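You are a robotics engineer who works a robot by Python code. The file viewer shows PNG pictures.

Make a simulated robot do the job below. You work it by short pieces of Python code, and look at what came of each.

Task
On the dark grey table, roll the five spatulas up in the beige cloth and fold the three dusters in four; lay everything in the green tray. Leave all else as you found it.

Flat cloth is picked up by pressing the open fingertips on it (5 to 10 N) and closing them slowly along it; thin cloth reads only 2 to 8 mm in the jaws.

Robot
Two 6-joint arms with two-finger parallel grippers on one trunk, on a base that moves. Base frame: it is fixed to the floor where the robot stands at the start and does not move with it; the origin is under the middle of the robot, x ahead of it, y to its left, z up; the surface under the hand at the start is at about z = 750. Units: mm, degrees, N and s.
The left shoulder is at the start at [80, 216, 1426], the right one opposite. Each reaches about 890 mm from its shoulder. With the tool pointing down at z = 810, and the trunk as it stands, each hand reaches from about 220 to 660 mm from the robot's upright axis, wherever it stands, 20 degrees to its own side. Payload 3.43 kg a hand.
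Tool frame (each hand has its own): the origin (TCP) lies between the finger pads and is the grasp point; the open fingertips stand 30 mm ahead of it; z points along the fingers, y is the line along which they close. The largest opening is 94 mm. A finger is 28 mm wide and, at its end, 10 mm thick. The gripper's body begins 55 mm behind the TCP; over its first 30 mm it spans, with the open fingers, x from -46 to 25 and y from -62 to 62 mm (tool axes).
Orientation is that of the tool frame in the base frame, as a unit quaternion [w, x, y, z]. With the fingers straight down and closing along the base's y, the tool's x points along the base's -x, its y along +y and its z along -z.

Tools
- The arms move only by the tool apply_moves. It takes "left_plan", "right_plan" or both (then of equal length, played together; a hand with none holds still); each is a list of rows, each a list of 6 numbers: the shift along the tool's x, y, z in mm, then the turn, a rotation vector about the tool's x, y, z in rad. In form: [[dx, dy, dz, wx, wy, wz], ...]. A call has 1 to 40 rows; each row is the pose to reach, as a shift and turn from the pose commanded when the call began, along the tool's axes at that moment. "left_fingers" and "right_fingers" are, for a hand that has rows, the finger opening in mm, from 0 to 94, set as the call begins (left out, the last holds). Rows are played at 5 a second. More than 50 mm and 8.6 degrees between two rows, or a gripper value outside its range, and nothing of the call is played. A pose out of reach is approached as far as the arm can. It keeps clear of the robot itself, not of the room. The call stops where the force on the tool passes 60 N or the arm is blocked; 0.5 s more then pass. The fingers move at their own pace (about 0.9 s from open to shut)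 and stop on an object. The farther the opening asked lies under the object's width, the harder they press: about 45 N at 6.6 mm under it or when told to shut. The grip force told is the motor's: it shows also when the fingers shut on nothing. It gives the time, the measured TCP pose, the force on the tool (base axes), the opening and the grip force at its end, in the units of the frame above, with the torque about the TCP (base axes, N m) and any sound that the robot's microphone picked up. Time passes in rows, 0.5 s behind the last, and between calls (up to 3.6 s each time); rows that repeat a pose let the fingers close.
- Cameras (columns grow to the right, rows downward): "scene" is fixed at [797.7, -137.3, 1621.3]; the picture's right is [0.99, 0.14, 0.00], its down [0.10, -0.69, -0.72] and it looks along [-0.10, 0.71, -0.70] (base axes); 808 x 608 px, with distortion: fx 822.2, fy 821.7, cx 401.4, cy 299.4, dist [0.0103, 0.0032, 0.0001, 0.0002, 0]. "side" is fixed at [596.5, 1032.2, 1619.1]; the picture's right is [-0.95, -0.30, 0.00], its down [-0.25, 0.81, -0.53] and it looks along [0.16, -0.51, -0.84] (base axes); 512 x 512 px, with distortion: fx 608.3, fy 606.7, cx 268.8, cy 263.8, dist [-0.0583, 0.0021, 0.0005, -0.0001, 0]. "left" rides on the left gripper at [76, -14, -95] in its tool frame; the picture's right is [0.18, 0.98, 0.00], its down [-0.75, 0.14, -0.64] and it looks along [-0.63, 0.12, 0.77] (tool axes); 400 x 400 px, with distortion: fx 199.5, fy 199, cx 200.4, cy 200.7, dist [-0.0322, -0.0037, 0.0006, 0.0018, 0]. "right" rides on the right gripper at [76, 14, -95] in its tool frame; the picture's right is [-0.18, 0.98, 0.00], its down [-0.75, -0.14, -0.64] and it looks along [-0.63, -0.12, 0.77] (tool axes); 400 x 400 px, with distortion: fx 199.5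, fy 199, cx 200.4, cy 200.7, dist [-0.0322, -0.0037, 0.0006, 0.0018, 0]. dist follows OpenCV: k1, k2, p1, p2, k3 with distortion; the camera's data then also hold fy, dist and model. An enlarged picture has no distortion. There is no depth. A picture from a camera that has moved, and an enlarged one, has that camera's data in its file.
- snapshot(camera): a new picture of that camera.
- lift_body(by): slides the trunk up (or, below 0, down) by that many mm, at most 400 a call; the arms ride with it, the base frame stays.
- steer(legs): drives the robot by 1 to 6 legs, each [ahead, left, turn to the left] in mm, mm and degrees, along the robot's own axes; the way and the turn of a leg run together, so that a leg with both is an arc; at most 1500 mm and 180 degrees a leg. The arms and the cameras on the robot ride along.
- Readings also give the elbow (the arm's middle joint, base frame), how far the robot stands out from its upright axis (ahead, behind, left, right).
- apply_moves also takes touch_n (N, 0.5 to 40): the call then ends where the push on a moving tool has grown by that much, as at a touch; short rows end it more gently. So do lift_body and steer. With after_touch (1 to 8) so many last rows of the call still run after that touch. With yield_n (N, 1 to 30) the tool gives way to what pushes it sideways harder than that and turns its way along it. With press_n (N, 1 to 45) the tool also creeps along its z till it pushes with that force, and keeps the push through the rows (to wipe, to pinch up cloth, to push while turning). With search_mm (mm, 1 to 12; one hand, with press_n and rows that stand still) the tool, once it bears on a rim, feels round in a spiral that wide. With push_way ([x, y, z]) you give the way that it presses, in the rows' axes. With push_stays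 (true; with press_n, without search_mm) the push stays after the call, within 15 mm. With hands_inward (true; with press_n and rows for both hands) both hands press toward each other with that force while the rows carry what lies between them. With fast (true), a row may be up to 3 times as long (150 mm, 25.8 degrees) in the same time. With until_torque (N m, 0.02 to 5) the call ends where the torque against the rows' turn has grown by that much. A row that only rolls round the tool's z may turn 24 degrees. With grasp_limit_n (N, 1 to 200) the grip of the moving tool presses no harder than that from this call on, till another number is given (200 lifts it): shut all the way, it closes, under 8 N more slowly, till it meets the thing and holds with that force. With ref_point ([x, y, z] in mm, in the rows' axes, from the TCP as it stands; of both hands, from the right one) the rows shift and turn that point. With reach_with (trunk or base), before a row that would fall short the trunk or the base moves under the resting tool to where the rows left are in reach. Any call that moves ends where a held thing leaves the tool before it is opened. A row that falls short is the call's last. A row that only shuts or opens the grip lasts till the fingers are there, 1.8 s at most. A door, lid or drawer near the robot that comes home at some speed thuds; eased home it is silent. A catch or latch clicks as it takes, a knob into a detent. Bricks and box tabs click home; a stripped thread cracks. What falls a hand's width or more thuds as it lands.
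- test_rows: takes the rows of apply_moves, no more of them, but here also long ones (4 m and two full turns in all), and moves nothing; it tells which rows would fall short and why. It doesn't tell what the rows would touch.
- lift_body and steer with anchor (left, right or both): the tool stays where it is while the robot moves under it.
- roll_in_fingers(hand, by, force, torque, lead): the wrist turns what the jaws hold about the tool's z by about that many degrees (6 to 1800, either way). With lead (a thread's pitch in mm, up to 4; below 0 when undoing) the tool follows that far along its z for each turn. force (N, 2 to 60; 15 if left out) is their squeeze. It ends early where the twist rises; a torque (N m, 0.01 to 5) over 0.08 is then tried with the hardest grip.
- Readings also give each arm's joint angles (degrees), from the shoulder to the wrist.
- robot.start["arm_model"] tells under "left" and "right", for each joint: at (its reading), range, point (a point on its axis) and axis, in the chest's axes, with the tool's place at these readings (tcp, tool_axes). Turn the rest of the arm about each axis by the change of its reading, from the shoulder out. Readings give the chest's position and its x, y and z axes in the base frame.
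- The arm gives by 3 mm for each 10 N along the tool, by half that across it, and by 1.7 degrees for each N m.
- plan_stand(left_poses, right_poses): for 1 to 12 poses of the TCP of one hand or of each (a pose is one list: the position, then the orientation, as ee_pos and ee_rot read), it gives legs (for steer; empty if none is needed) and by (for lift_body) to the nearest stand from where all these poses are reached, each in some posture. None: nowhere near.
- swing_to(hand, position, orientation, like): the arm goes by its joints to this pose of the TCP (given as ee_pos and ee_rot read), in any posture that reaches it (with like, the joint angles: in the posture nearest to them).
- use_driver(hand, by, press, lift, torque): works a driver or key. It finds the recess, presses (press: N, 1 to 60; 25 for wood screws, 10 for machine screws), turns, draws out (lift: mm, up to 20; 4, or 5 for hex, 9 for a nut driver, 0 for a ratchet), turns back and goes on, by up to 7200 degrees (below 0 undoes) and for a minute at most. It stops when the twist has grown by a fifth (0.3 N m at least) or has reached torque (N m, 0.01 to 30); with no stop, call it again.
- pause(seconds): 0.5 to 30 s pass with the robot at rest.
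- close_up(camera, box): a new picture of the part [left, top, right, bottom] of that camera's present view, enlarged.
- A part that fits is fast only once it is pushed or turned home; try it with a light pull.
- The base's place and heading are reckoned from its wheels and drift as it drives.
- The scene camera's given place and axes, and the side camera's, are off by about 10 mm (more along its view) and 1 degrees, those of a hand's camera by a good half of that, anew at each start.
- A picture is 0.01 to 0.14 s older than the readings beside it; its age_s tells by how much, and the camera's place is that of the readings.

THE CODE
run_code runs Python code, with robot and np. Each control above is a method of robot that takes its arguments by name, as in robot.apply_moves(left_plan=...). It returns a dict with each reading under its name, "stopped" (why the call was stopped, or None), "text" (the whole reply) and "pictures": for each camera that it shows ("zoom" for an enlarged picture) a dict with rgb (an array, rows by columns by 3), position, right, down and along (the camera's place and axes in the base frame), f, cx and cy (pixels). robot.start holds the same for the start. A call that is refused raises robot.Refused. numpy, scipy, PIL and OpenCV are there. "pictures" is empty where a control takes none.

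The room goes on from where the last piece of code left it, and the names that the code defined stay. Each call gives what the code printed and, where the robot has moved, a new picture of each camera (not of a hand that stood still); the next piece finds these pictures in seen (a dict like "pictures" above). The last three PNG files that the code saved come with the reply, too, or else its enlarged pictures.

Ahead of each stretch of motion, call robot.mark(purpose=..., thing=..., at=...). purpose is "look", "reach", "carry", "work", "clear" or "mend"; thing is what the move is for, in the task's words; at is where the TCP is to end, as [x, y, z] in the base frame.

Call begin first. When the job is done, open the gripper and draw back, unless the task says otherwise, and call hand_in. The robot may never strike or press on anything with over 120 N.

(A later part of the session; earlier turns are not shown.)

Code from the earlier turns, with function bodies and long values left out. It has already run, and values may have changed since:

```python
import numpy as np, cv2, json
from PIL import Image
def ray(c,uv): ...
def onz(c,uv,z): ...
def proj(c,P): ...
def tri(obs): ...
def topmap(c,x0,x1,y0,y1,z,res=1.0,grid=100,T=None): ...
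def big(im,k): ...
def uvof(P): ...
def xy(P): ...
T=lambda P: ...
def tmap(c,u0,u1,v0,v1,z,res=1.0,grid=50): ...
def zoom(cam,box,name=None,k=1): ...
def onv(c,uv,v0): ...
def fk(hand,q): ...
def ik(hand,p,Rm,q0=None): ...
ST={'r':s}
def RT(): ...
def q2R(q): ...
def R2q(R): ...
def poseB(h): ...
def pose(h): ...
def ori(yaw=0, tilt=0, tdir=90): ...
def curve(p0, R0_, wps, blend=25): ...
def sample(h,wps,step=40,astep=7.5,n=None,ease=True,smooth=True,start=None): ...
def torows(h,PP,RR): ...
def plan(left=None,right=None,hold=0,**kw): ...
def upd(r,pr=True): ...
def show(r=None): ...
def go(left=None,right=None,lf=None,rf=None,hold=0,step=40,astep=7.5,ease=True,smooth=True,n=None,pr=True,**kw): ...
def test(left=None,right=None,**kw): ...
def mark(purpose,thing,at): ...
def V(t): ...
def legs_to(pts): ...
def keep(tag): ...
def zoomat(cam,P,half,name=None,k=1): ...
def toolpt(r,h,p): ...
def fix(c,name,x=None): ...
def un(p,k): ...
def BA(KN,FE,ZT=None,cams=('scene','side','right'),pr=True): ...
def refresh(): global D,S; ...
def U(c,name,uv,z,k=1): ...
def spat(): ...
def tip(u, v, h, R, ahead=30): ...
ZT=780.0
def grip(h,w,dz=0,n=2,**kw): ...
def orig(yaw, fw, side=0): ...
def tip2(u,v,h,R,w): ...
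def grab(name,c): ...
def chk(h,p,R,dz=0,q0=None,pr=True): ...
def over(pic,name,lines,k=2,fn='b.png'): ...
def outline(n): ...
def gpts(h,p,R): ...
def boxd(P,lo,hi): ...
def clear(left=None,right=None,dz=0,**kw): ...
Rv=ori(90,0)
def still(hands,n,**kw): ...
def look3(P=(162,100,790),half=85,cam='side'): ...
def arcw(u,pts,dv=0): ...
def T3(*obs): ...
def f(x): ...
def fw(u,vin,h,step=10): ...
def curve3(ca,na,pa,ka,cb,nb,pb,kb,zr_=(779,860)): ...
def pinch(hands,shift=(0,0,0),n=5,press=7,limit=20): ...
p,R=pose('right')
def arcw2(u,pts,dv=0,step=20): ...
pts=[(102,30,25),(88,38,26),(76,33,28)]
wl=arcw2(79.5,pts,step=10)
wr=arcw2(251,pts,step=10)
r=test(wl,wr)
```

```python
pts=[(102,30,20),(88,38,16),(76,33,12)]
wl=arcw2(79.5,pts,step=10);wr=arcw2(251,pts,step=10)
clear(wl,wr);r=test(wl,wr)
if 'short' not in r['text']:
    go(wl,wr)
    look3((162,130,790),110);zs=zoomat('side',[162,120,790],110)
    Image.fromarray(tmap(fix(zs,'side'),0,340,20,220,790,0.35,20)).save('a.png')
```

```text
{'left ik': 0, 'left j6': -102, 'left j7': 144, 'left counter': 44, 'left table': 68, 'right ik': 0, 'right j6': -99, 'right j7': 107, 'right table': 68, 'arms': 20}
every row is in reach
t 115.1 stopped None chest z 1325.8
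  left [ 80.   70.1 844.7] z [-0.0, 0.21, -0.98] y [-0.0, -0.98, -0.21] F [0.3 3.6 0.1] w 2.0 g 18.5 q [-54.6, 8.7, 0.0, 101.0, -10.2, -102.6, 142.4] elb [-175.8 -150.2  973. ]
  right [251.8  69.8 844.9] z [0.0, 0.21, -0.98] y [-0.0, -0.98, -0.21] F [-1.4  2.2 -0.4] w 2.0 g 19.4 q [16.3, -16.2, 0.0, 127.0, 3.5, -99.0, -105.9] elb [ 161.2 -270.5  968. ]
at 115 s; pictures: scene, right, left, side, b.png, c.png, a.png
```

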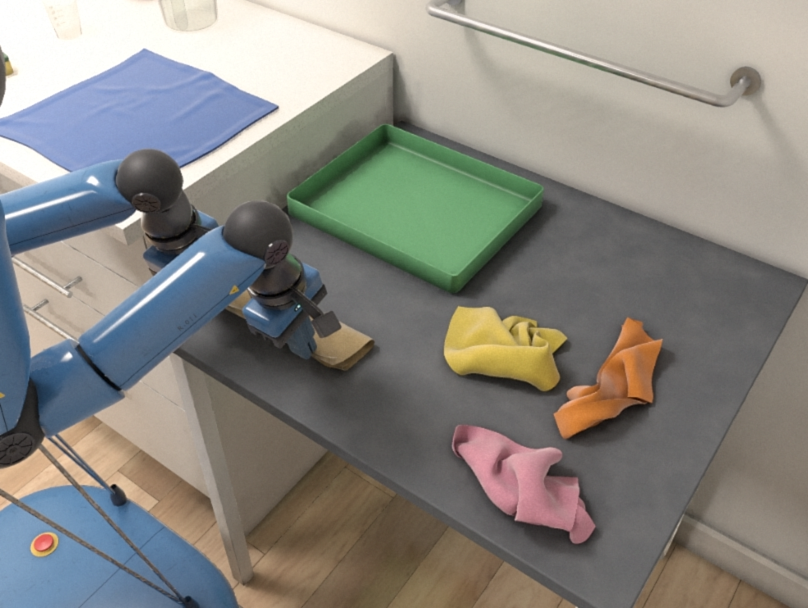

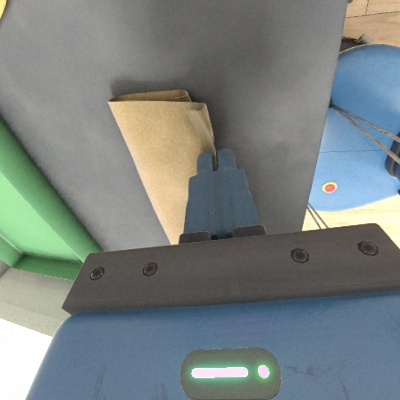

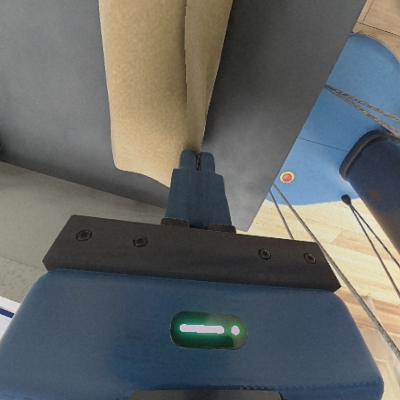

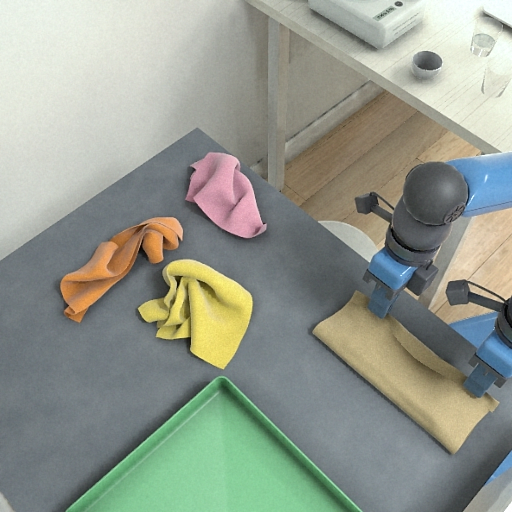

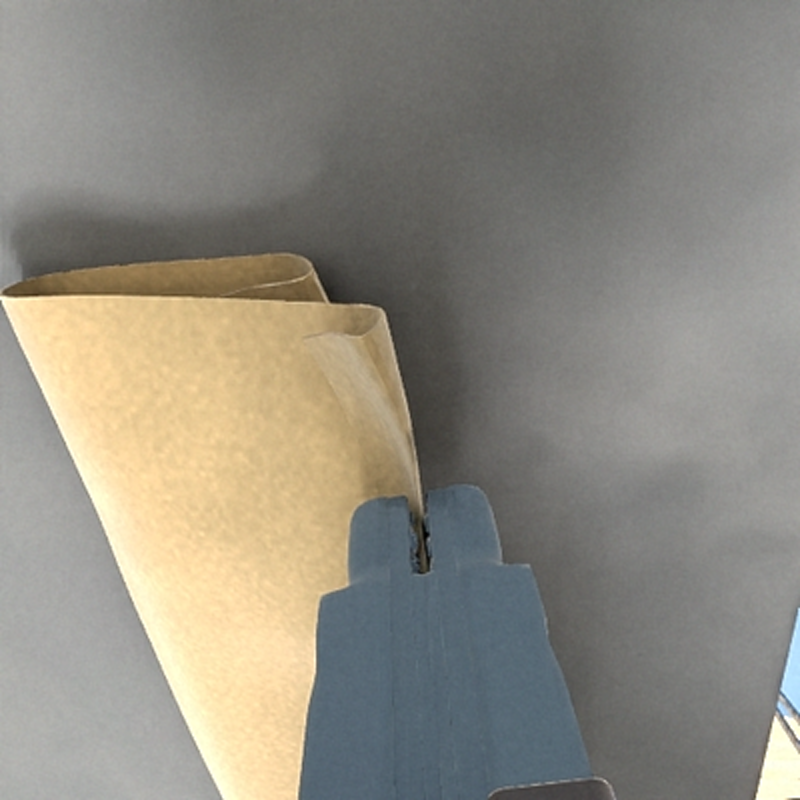

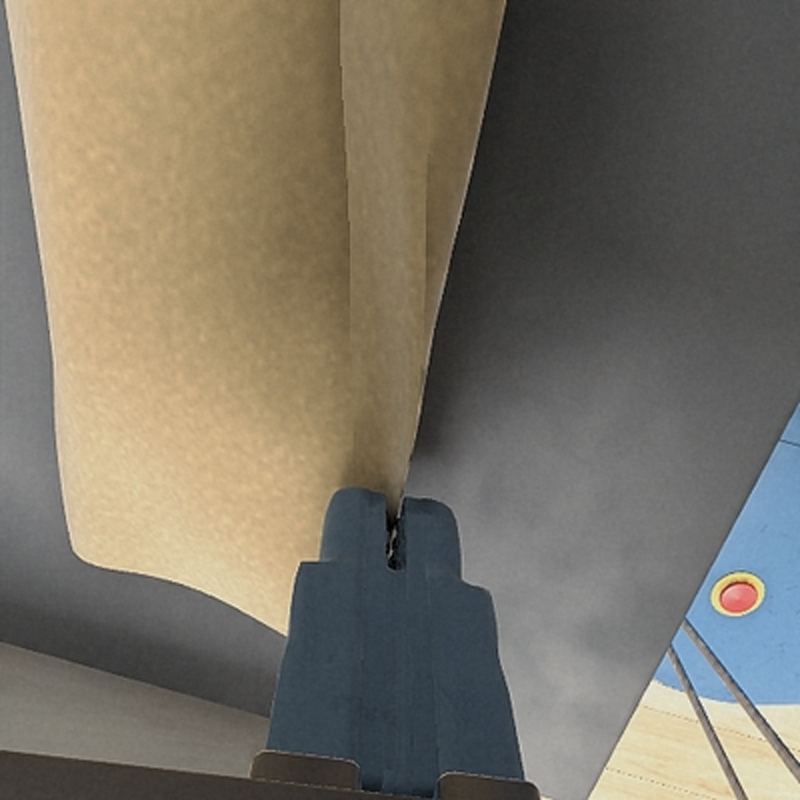

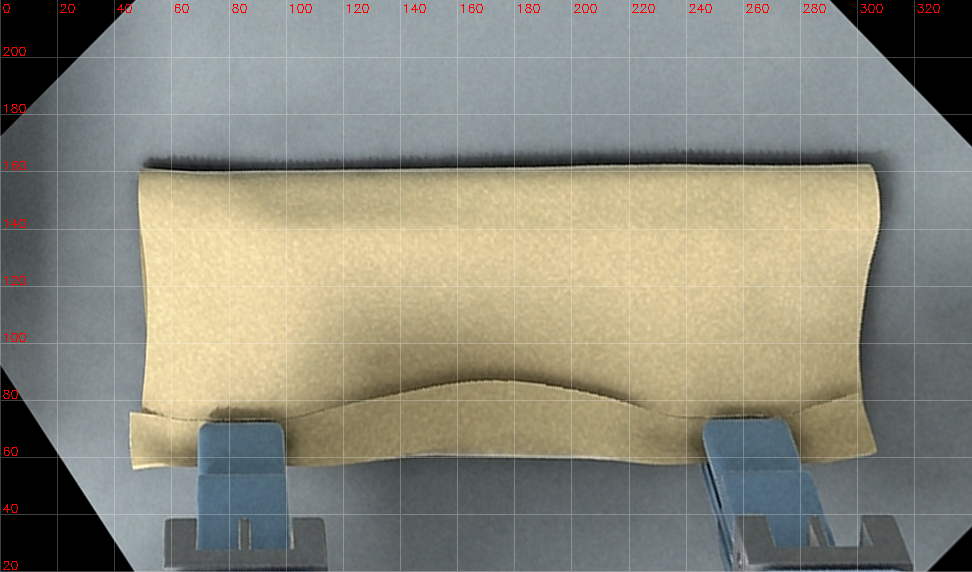

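```python
zr=zoom('right',[90,70,230,210],'b.png',2.2);za=zoom('scene',[300,310,400,385],'a.png')
zl=zoom('left',[90,0,290,200],'c.png',2.2)
print(U(zr,'right',[(590,150),(620,170)],785,2.2))
```

```text
[[297.  100.6 785. ]
 [294.5  97.4 785. ]]
at 115 s; pictures: b.png, a.png, c.png
```

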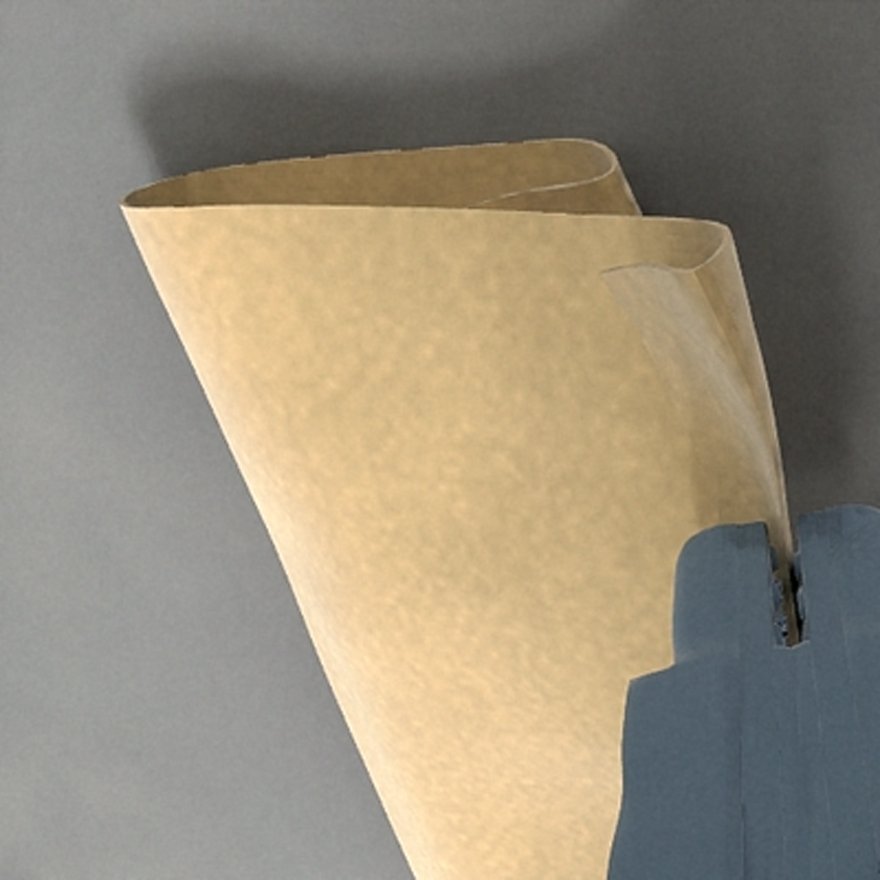

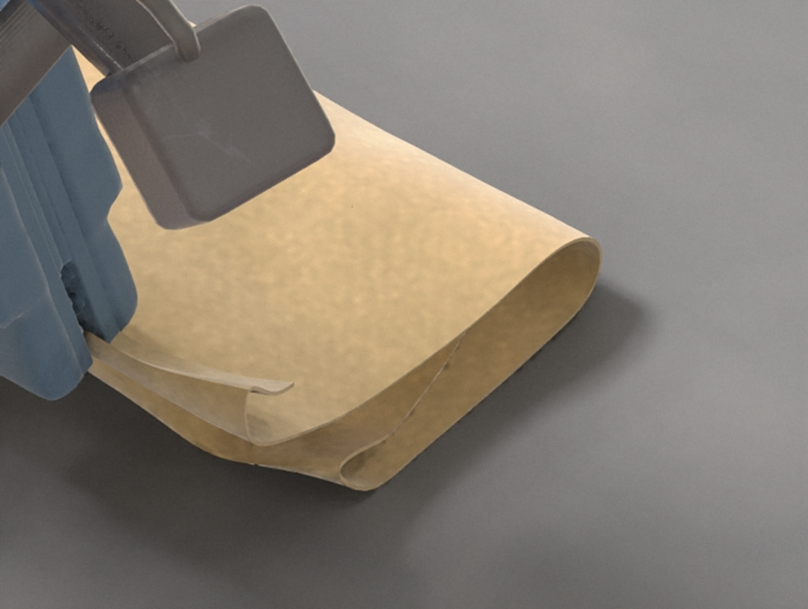

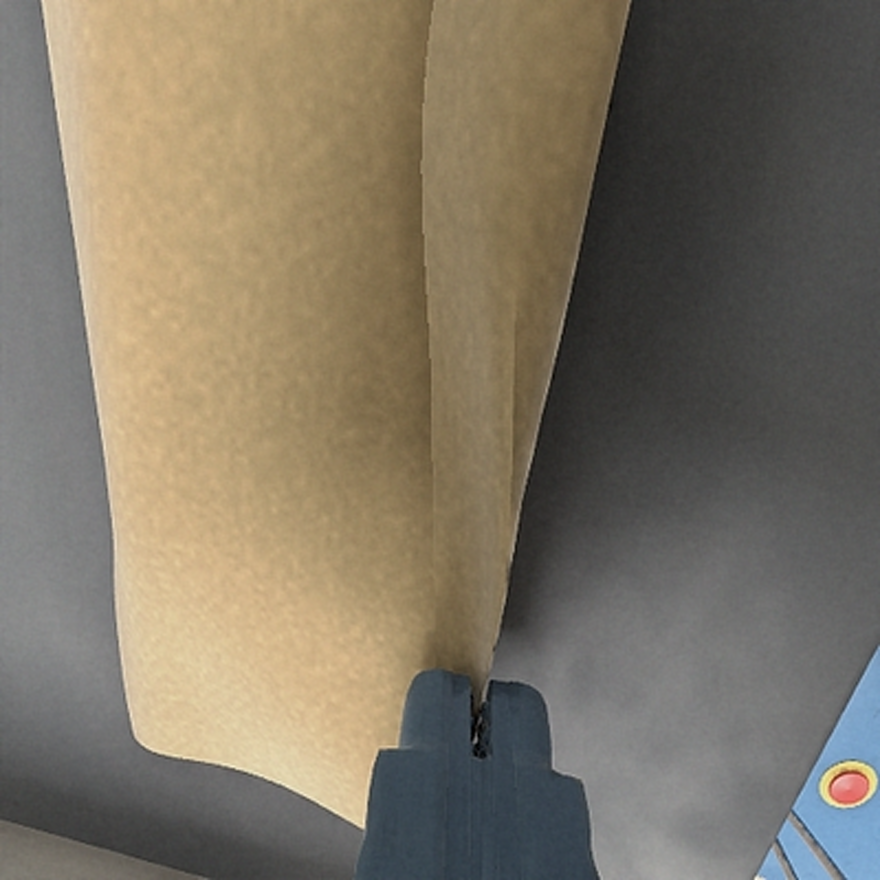

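```python
wl=arcw2(79.5,[(74,20,10)],step=10);wr=arcw2(251,[(74,20,10)],step=10)
go(wl,wr,pr=False)
mark('clear','beige cloth',[250,70,860])
still(('left','right'),2,left_fingers=30,right_fingers=30)
look3((162,130,790),110);zs=zoomat('side',[162,120,790],110)
Image.fromarray(tmap(fix(zs,'side'),0,340,20,220,790,0.35,20)).save('a.png')
```

```text
t 116.9 stopped None chest z 1325.8
  left [ 79.1  69.1 830.8] z [-0.0, 0.17, -0.99] y [-0.0, -0.99, -0.17] F [0.7 2.2 0.7] w 30.0 g 0.0 q [-53.8, 8.8, 0.0, 98.6, -8.3, -101.5, 142.4] elb [-176.8 -148.5  973. ]
  right [250.6  69.2 830.7] z [-0.0, 0.17, -0.99] y [0.0, -0.99, -0.17] F [-1.4  0.6 -0.9] w 30.0 g 0.1 q [15.6, -15.5, 0.0, 124.1, 2.9, -99.1, -105.9] elb [ 162.4 -266.4  967. ]
at 117 s; pictures: scene, right, left, side, b.png, c.png, a.png
```

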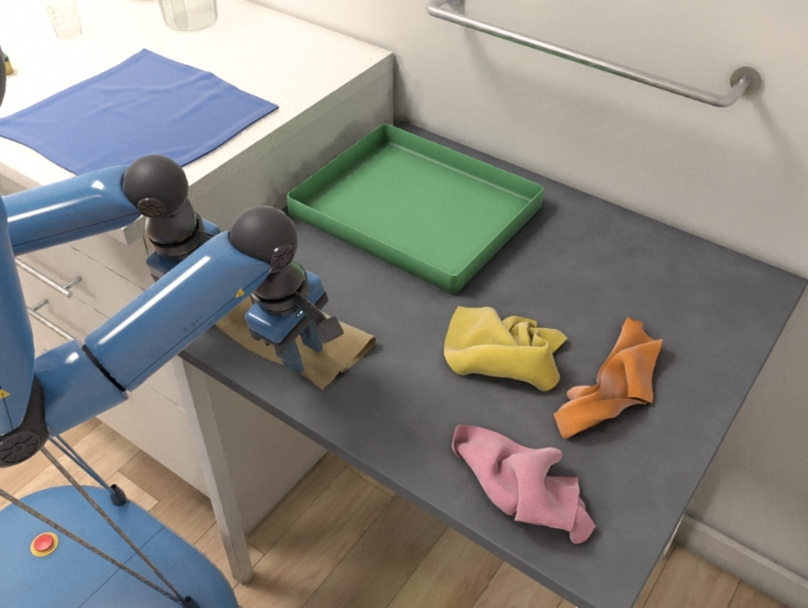

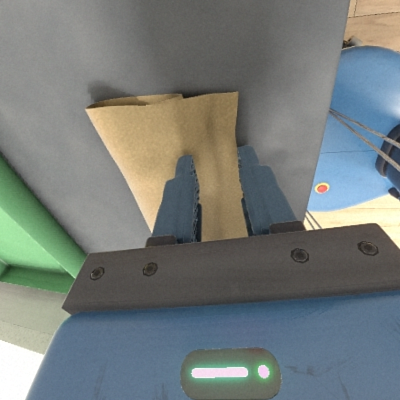

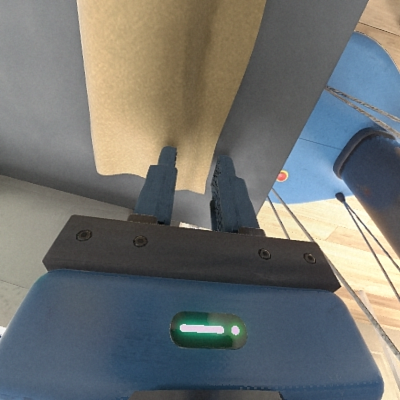

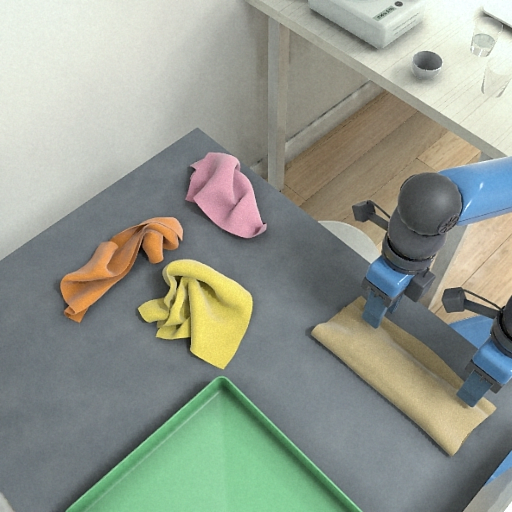

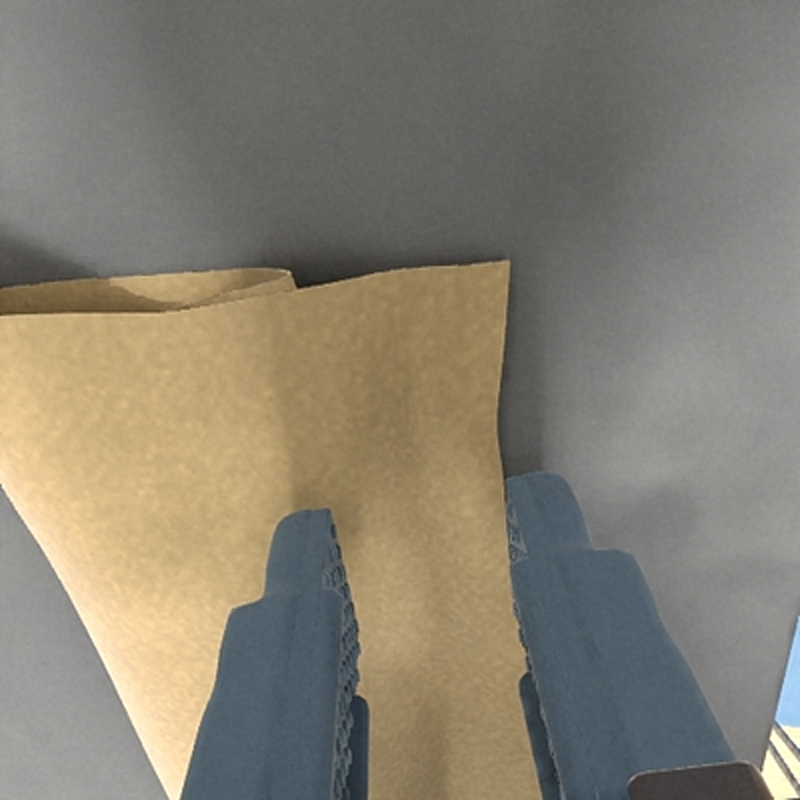

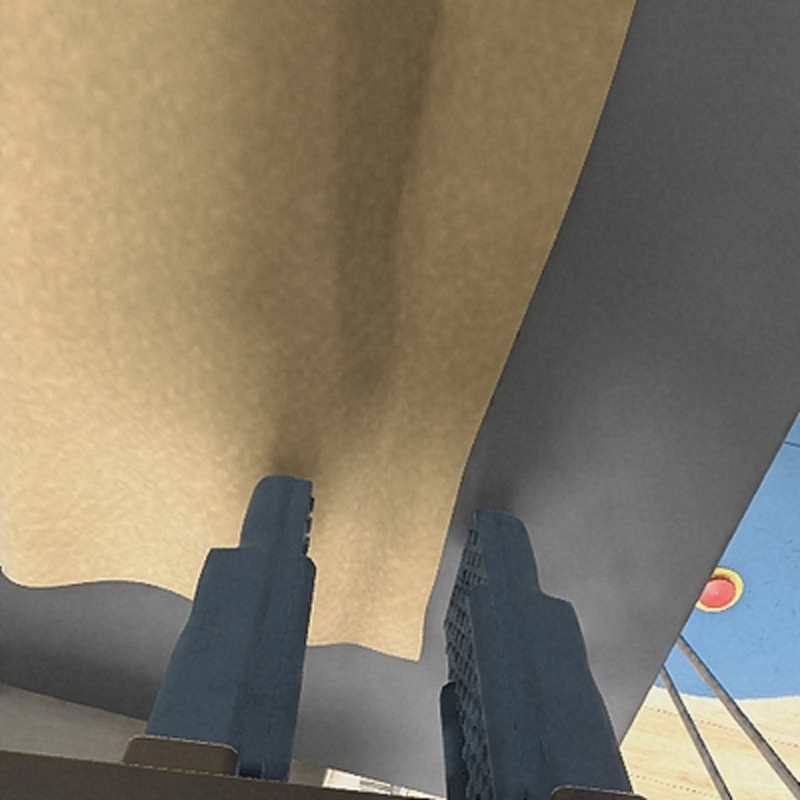

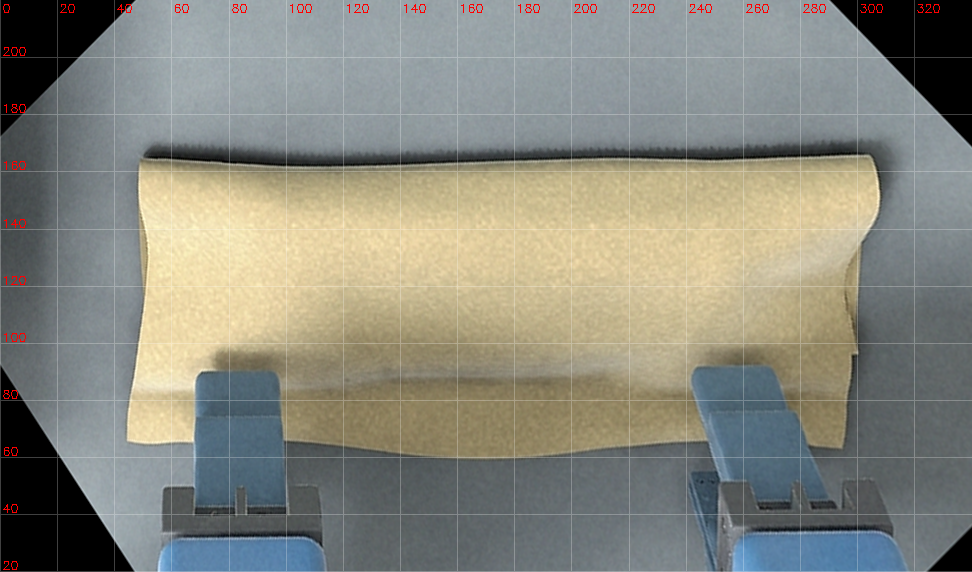

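```python
pl,Rl=pose('left');pr_,Rr=pose('right')
wl=[(pl+[-4,0,30],ori(80,10,90)),((42,62,895),ori(-25,14,70))]
wr=[(pr_+[-6,6,26],ori(90,8,90)),(tip(190,120,48,Rv),ori(90,3,90)),(tip(170,128,30,Rv),Rv,20)]
clear(wl,wr);r=test(wl,wr)
if 'short' not in r['text']:
    mark('reach','roll of spatulas',tip(170,128,3.5,Rv))
    go(wl,wr,rf=88,lf=40)
    go(right=[(tip(170,128,3.5,Rv),Rv,12)],pr=False)
    still(('right',),5,right_fingers=0,grasp_limit_n=4)
    zoomat('scene',[190,130,790],75,'a.png');zoom('right',[80,10,360,250],'b.png',2);zoomat('side',[170,130,790],110,'c.png',1.5)
```

```text
{'left ik': 0, 'left j6': -109, 'left j7': 138, 'left counter': 17, 'left table': 98, 'right ik': 0, 'right j6': -112, 'right j7': 106, 'right table': 91, 'arms': 23}
every row is in reach
t 120.7 stopped None chest z 1325.8
  left [ 42.5  61.5 894.6] z [0.09, 0.23, -0.97] y [-0.91, 0.42, 0.02] F [ 0.7  2.4 -0.6] w 39.9 g 0.1 q [-51.2, 3.2, 0.0, 116.9, -7.7, -107.8, 23.9] elb [-205.5 -166.8  966. ]
  right [170.  128.2 840. ] z [-0.0, 0.0, -1.0] y [0.0, -1.0, -0.0] F [-1.5  0.1 -0.1] w 88.1 g 0.0 q [-2.4, -1.7, 0.0, 113.4, 0.0, -111.4, -88.3] elb [ 179.2 -181.5  963. ]
t 126.4 stopped None chest z 1325.8
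  left [ 42.4  61.6 894.7] z [0.09, 0.23, -0.97] y [-0.91, 0.42, 0.02] F [ 0.7  2.4 -0.6] w 39.9 g 0.0 q [-51.2, 3.2, 0.0, 116.9, -7.7, -107.8, 24.0] elb [-205.5 -166.8  966. ]
  right [170.2 127.4 813.4] z [-0.0, -0.01, -1.0] y [0.0, -1.0, 0.01] F [-1.   0.9  0.2] w 38.3 g 6.8 q [-2.3, -2.4, 0.0, 109.2, 0.1, -107.3, -88.4] elb [ 179.4 -186.   962. ]
at 126 s; pictures: scene, right, left, side, a.png, b.png, c.png
```

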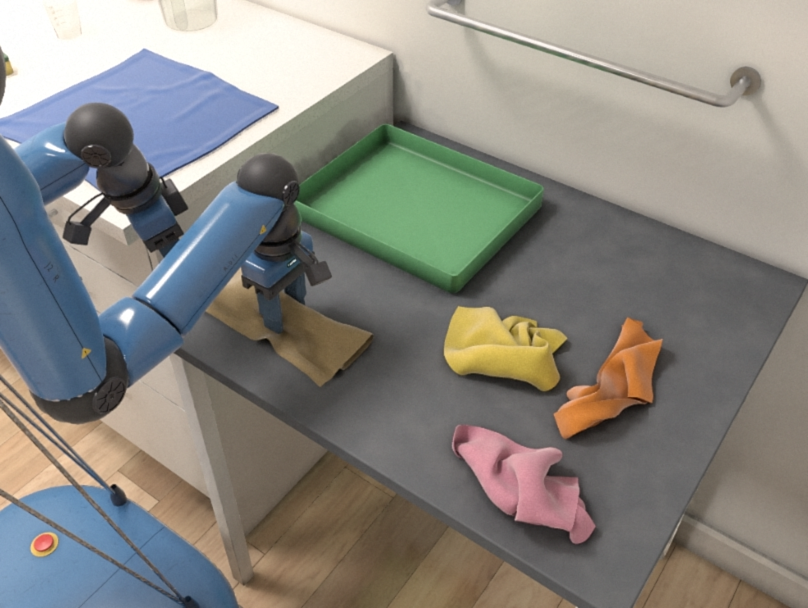

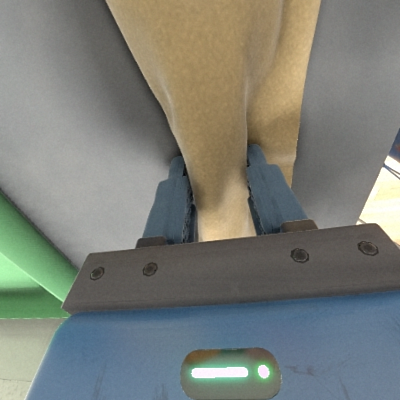

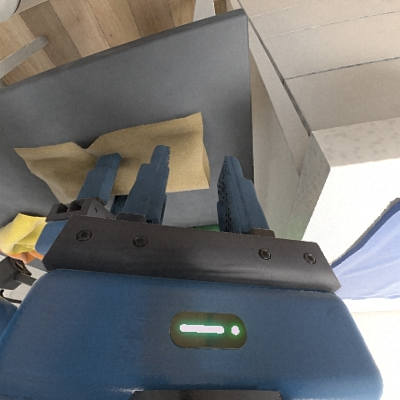

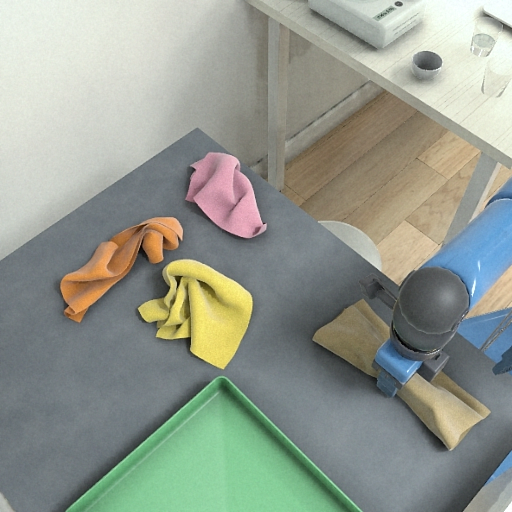

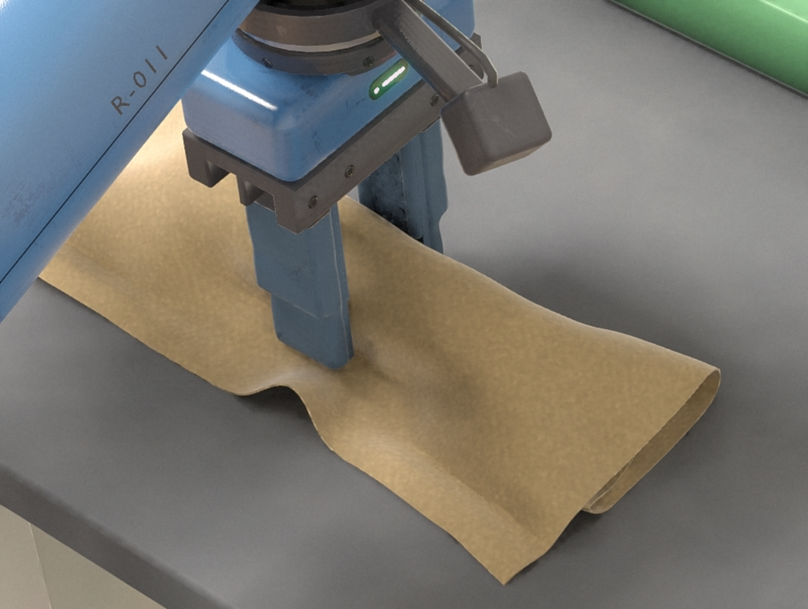

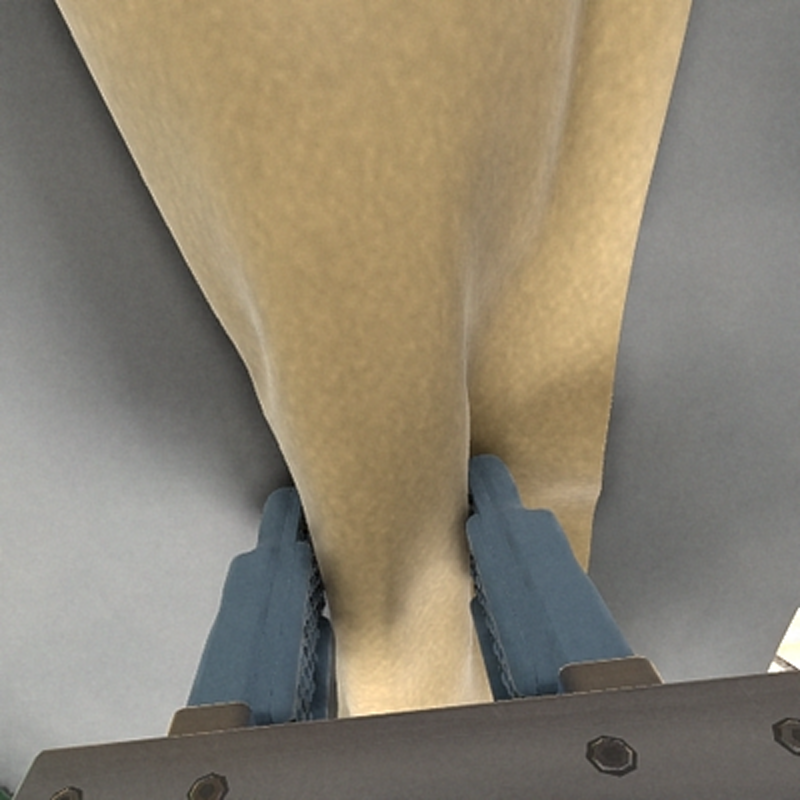

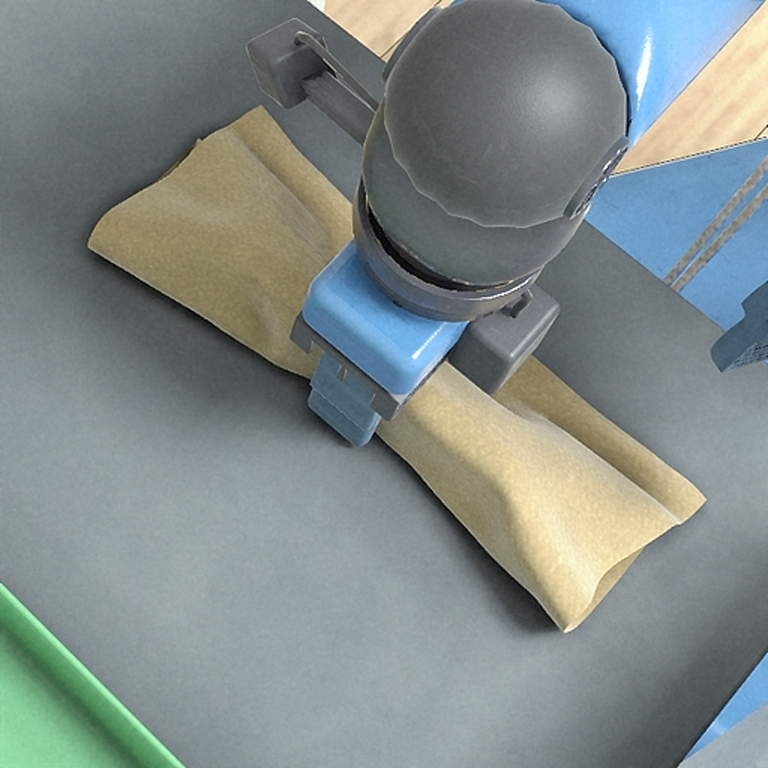

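```python
def ft(u,v,h,t,step=30):
    R=ori(90,t,90);p=np.array([u,v,ZT+h])-R[:,2]*30;return (p,R,step)
w=[ft(170,130,30,2,14),ft(171,160,72,14,22),ft(172,230,92,24,28)]
clear(right=w);r=test(right=w)
if 'short' not in r['text']:
    mark('carry','roll of spatulas',ft(172,360,12,20)[0])
    go(right=w)
    zoomat('scene',[190,230,860],85,'a.png');zoom('right',[60,10,380,250],'b.png',2);zoomat('side',[170,230,860],130,'c.png',1.5)
```

```text
{'right ik': 0, 'right j6': -109, 'right j7': 89, 'right table': 81, 'arms': 31}
every row is in reach
t 128.0 stopped stopped in row 5 (right hand): the held thing left the tool; the commanded pose is now the measured one chest z 1325.8
  left [ 42.5  61.5 894.7] z [0.09, 0.23, -0.97] y [-0.91, 0.42, 0.02] F [ 0.6  2.4 -0.6] w 39.9 g 0.1 q [-51.2, 3.2, 0.0, 116.9, -7.7, -107.8, 24.0] elb [-205.5 -166.8  966. ]
  right [171.  151.4 878.9] z [0.0, 0.23, -0.97] y [0.0, -0.97, -0.23] F [-2.3  0.4 -2.1] w 24.8 g 0.0 q [-2.5, -3.8, 0.0, 121.8, -0.6, -104.4, -88.5] elb [ 179.8 -194.9  962. ]
  ! stopped in row 5 (right hand): the held thing left the tool; the commanded pose is now the measured one
at 129 s; pictures: scene, right, side, a.png, b.png, c.png
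```

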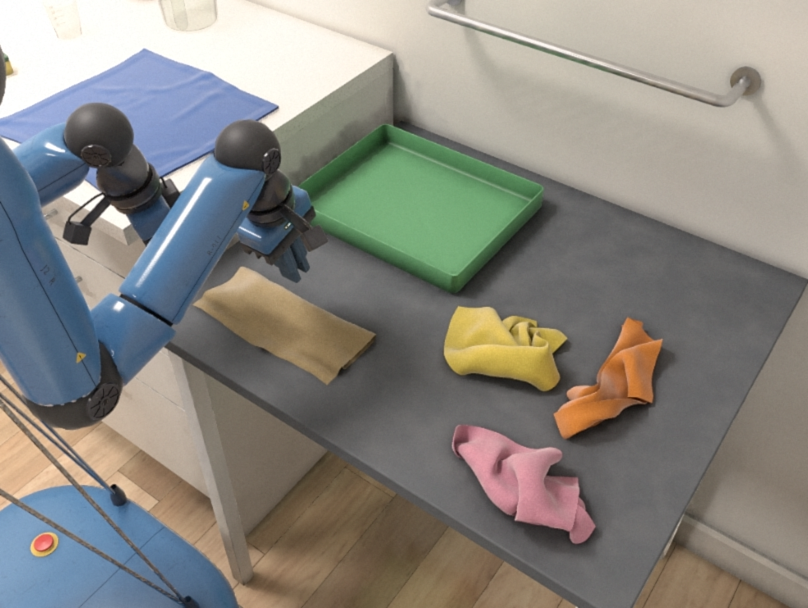

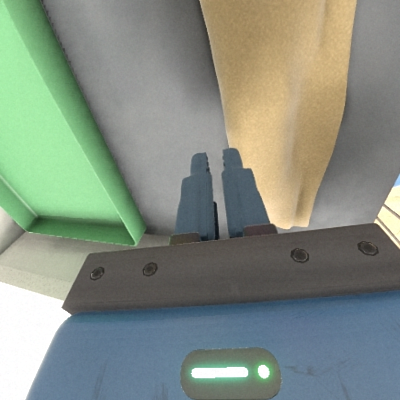

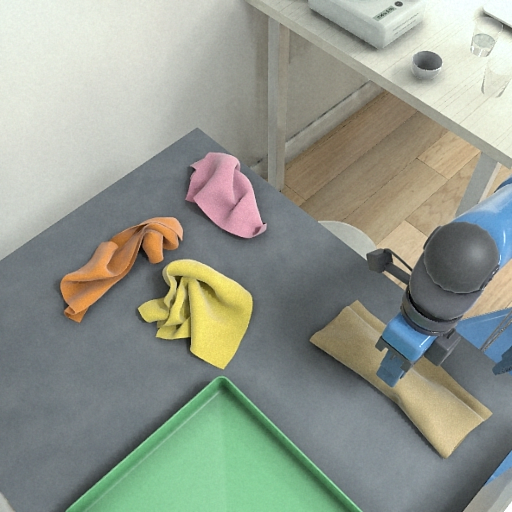

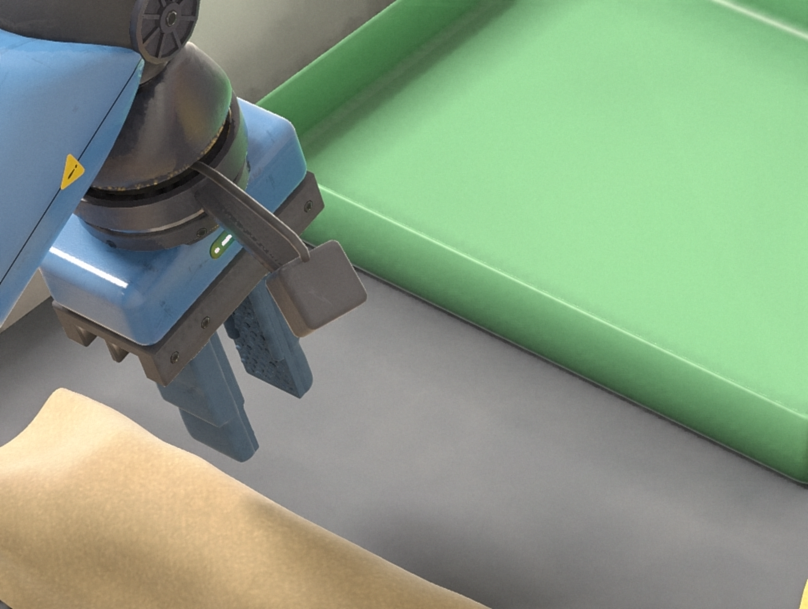

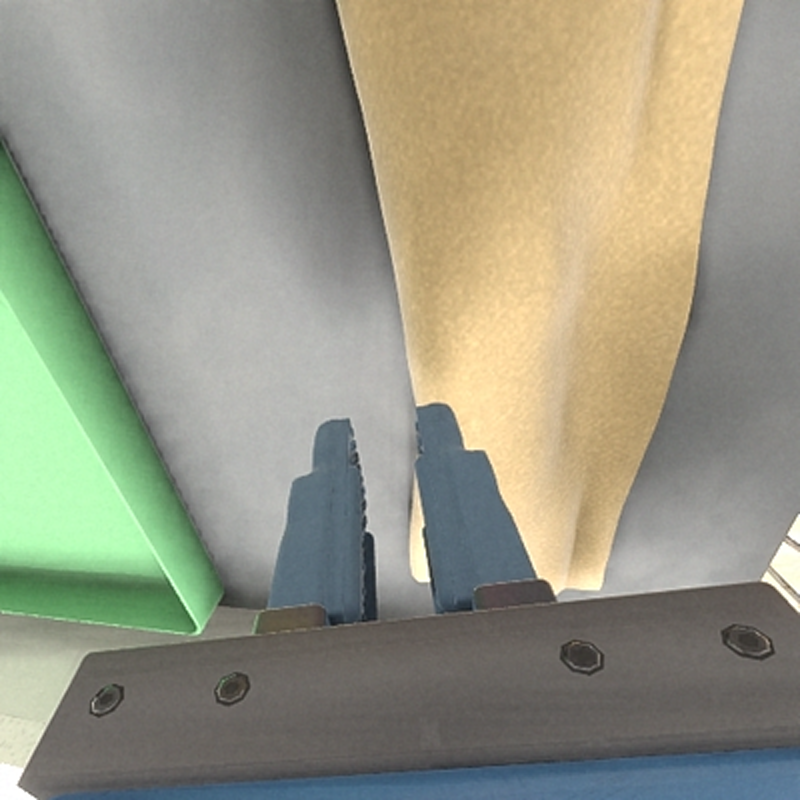

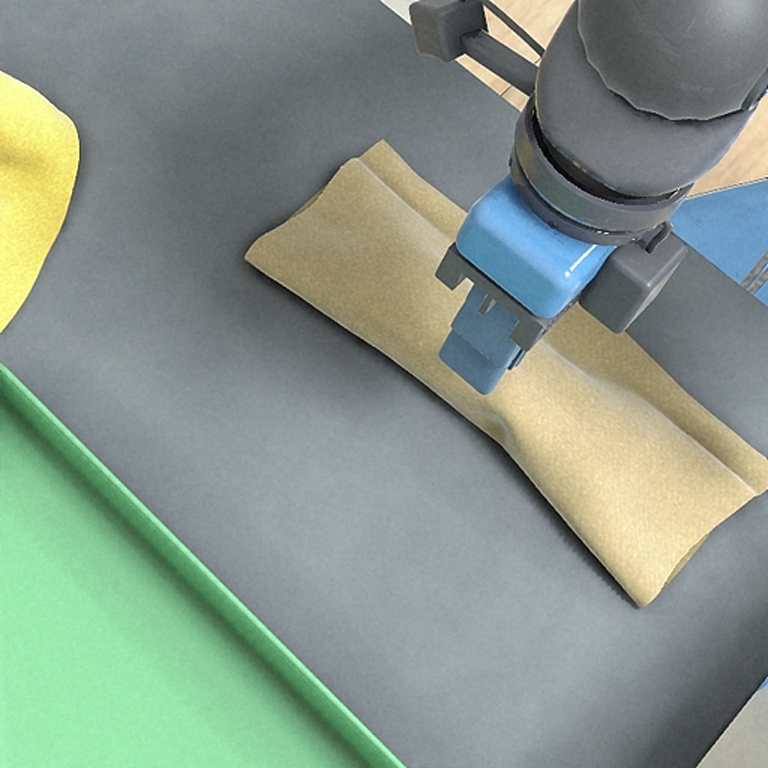

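```python
zs=zoomat('side',[172,120,790],115);za=zoomat('scene',[172,120,790],80,'b.png')
Image.fromarray(np.vstack([tmap(fix(zs,'side'),0,340,40,200,785,0.35,20),tmap(fix(za,'scene'),0,340,40,200,785,0.35,20)])).save('a.png')
zoom('scene',[300,315,400,390],'c.png');
```

```text
at 129 s; pictures: b.png, a.png, c.png
```

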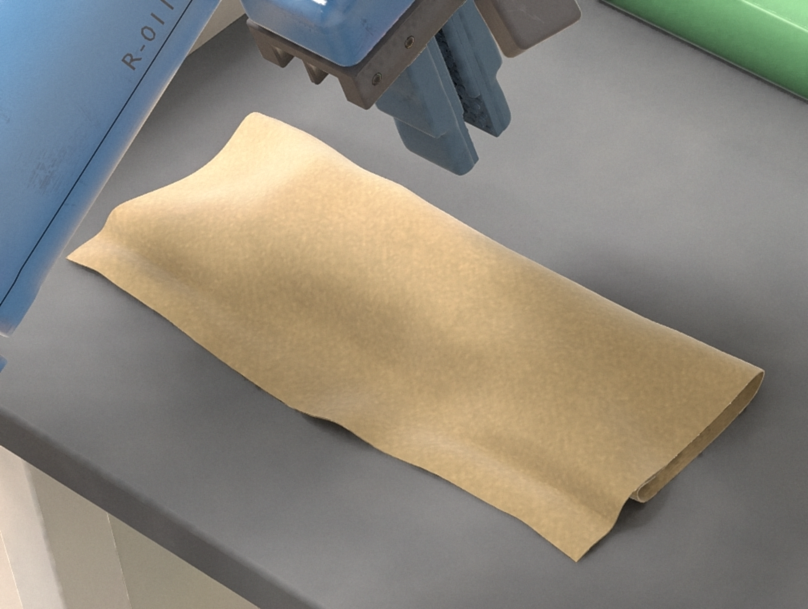

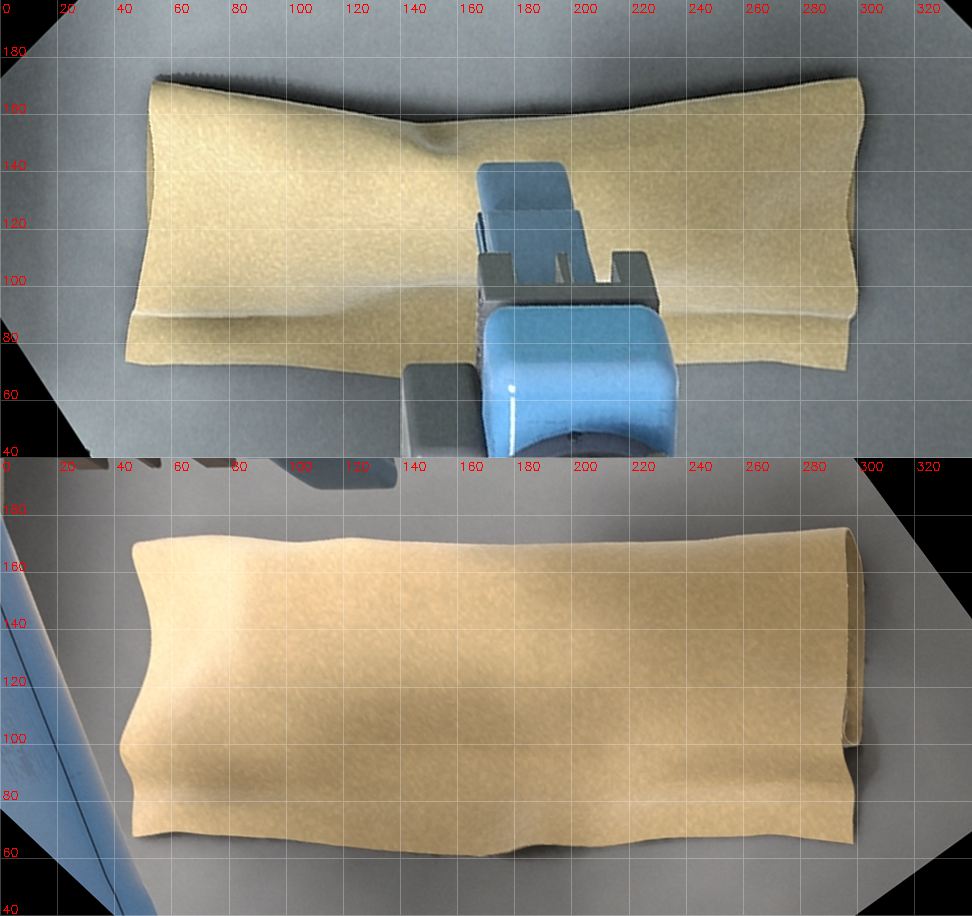

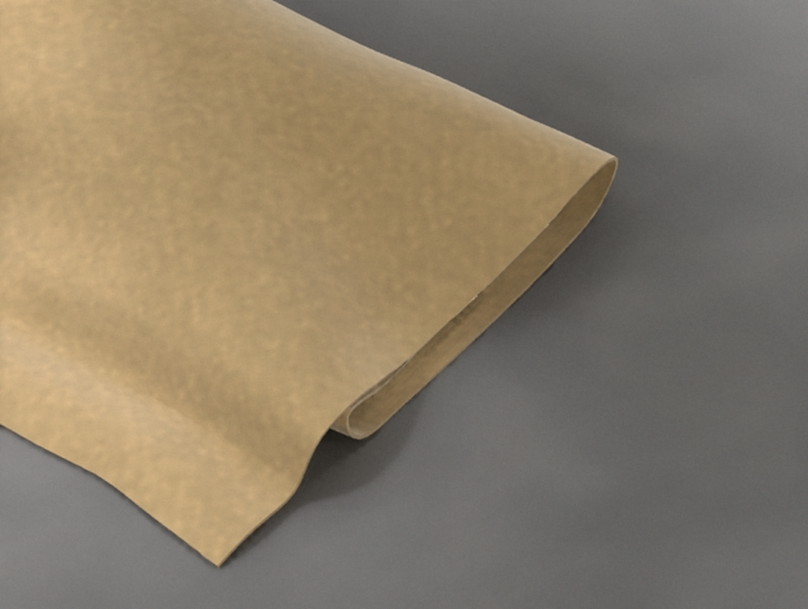

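```python
w=[(tip(168,131,42,Rv),ori(90,3,90),20),(tip(168,129,28,Rv),Rv,14),(tip(168,129,2.5,Rv),Rv,12)]
mark('mend','roll of spatulas (grip it firmly)',w[-1][0])
go(right=w,rf=78,pr=False)
still(('right',),7,right_fingers=0,grasp_limit_n=28)
zoomat('scene',[190,130,790],75,'a.png');zoom('right',[80,10,360,250],'b.png',2);zoom('left',[0,60,250,260],'c.png',2)
```

```text
t 134.1 stopped None chest z 1325.8
  left [ 42.3  61.7 894.6] z [0.09, 0.23, -0.97] y [-0.91, 0.42, 0.02] F [ 0.7  2.3 -0.7] w 39.9 g 0.2 q [-51.2, 3.2, 0.0, 116.9, -7.7, -107.8, 24.0] elb [-205.5 -166.8  966. ]
  right [167.4 131.3 815.2] z [0.0, 0.01, -1.0] y [0.0, -1.0, -0.01] F [-3.1  6.3  7.1] w 26.7 g 26.7 q [-3.0, -2.3, 0.0, 109.4, -0.2, -106.6, -88.0] elb [ 178.9 -185.1  962. ]
  ! heard: thud
at 135 s; pictures: scene, right, side, a.png, b.png, c.png
```

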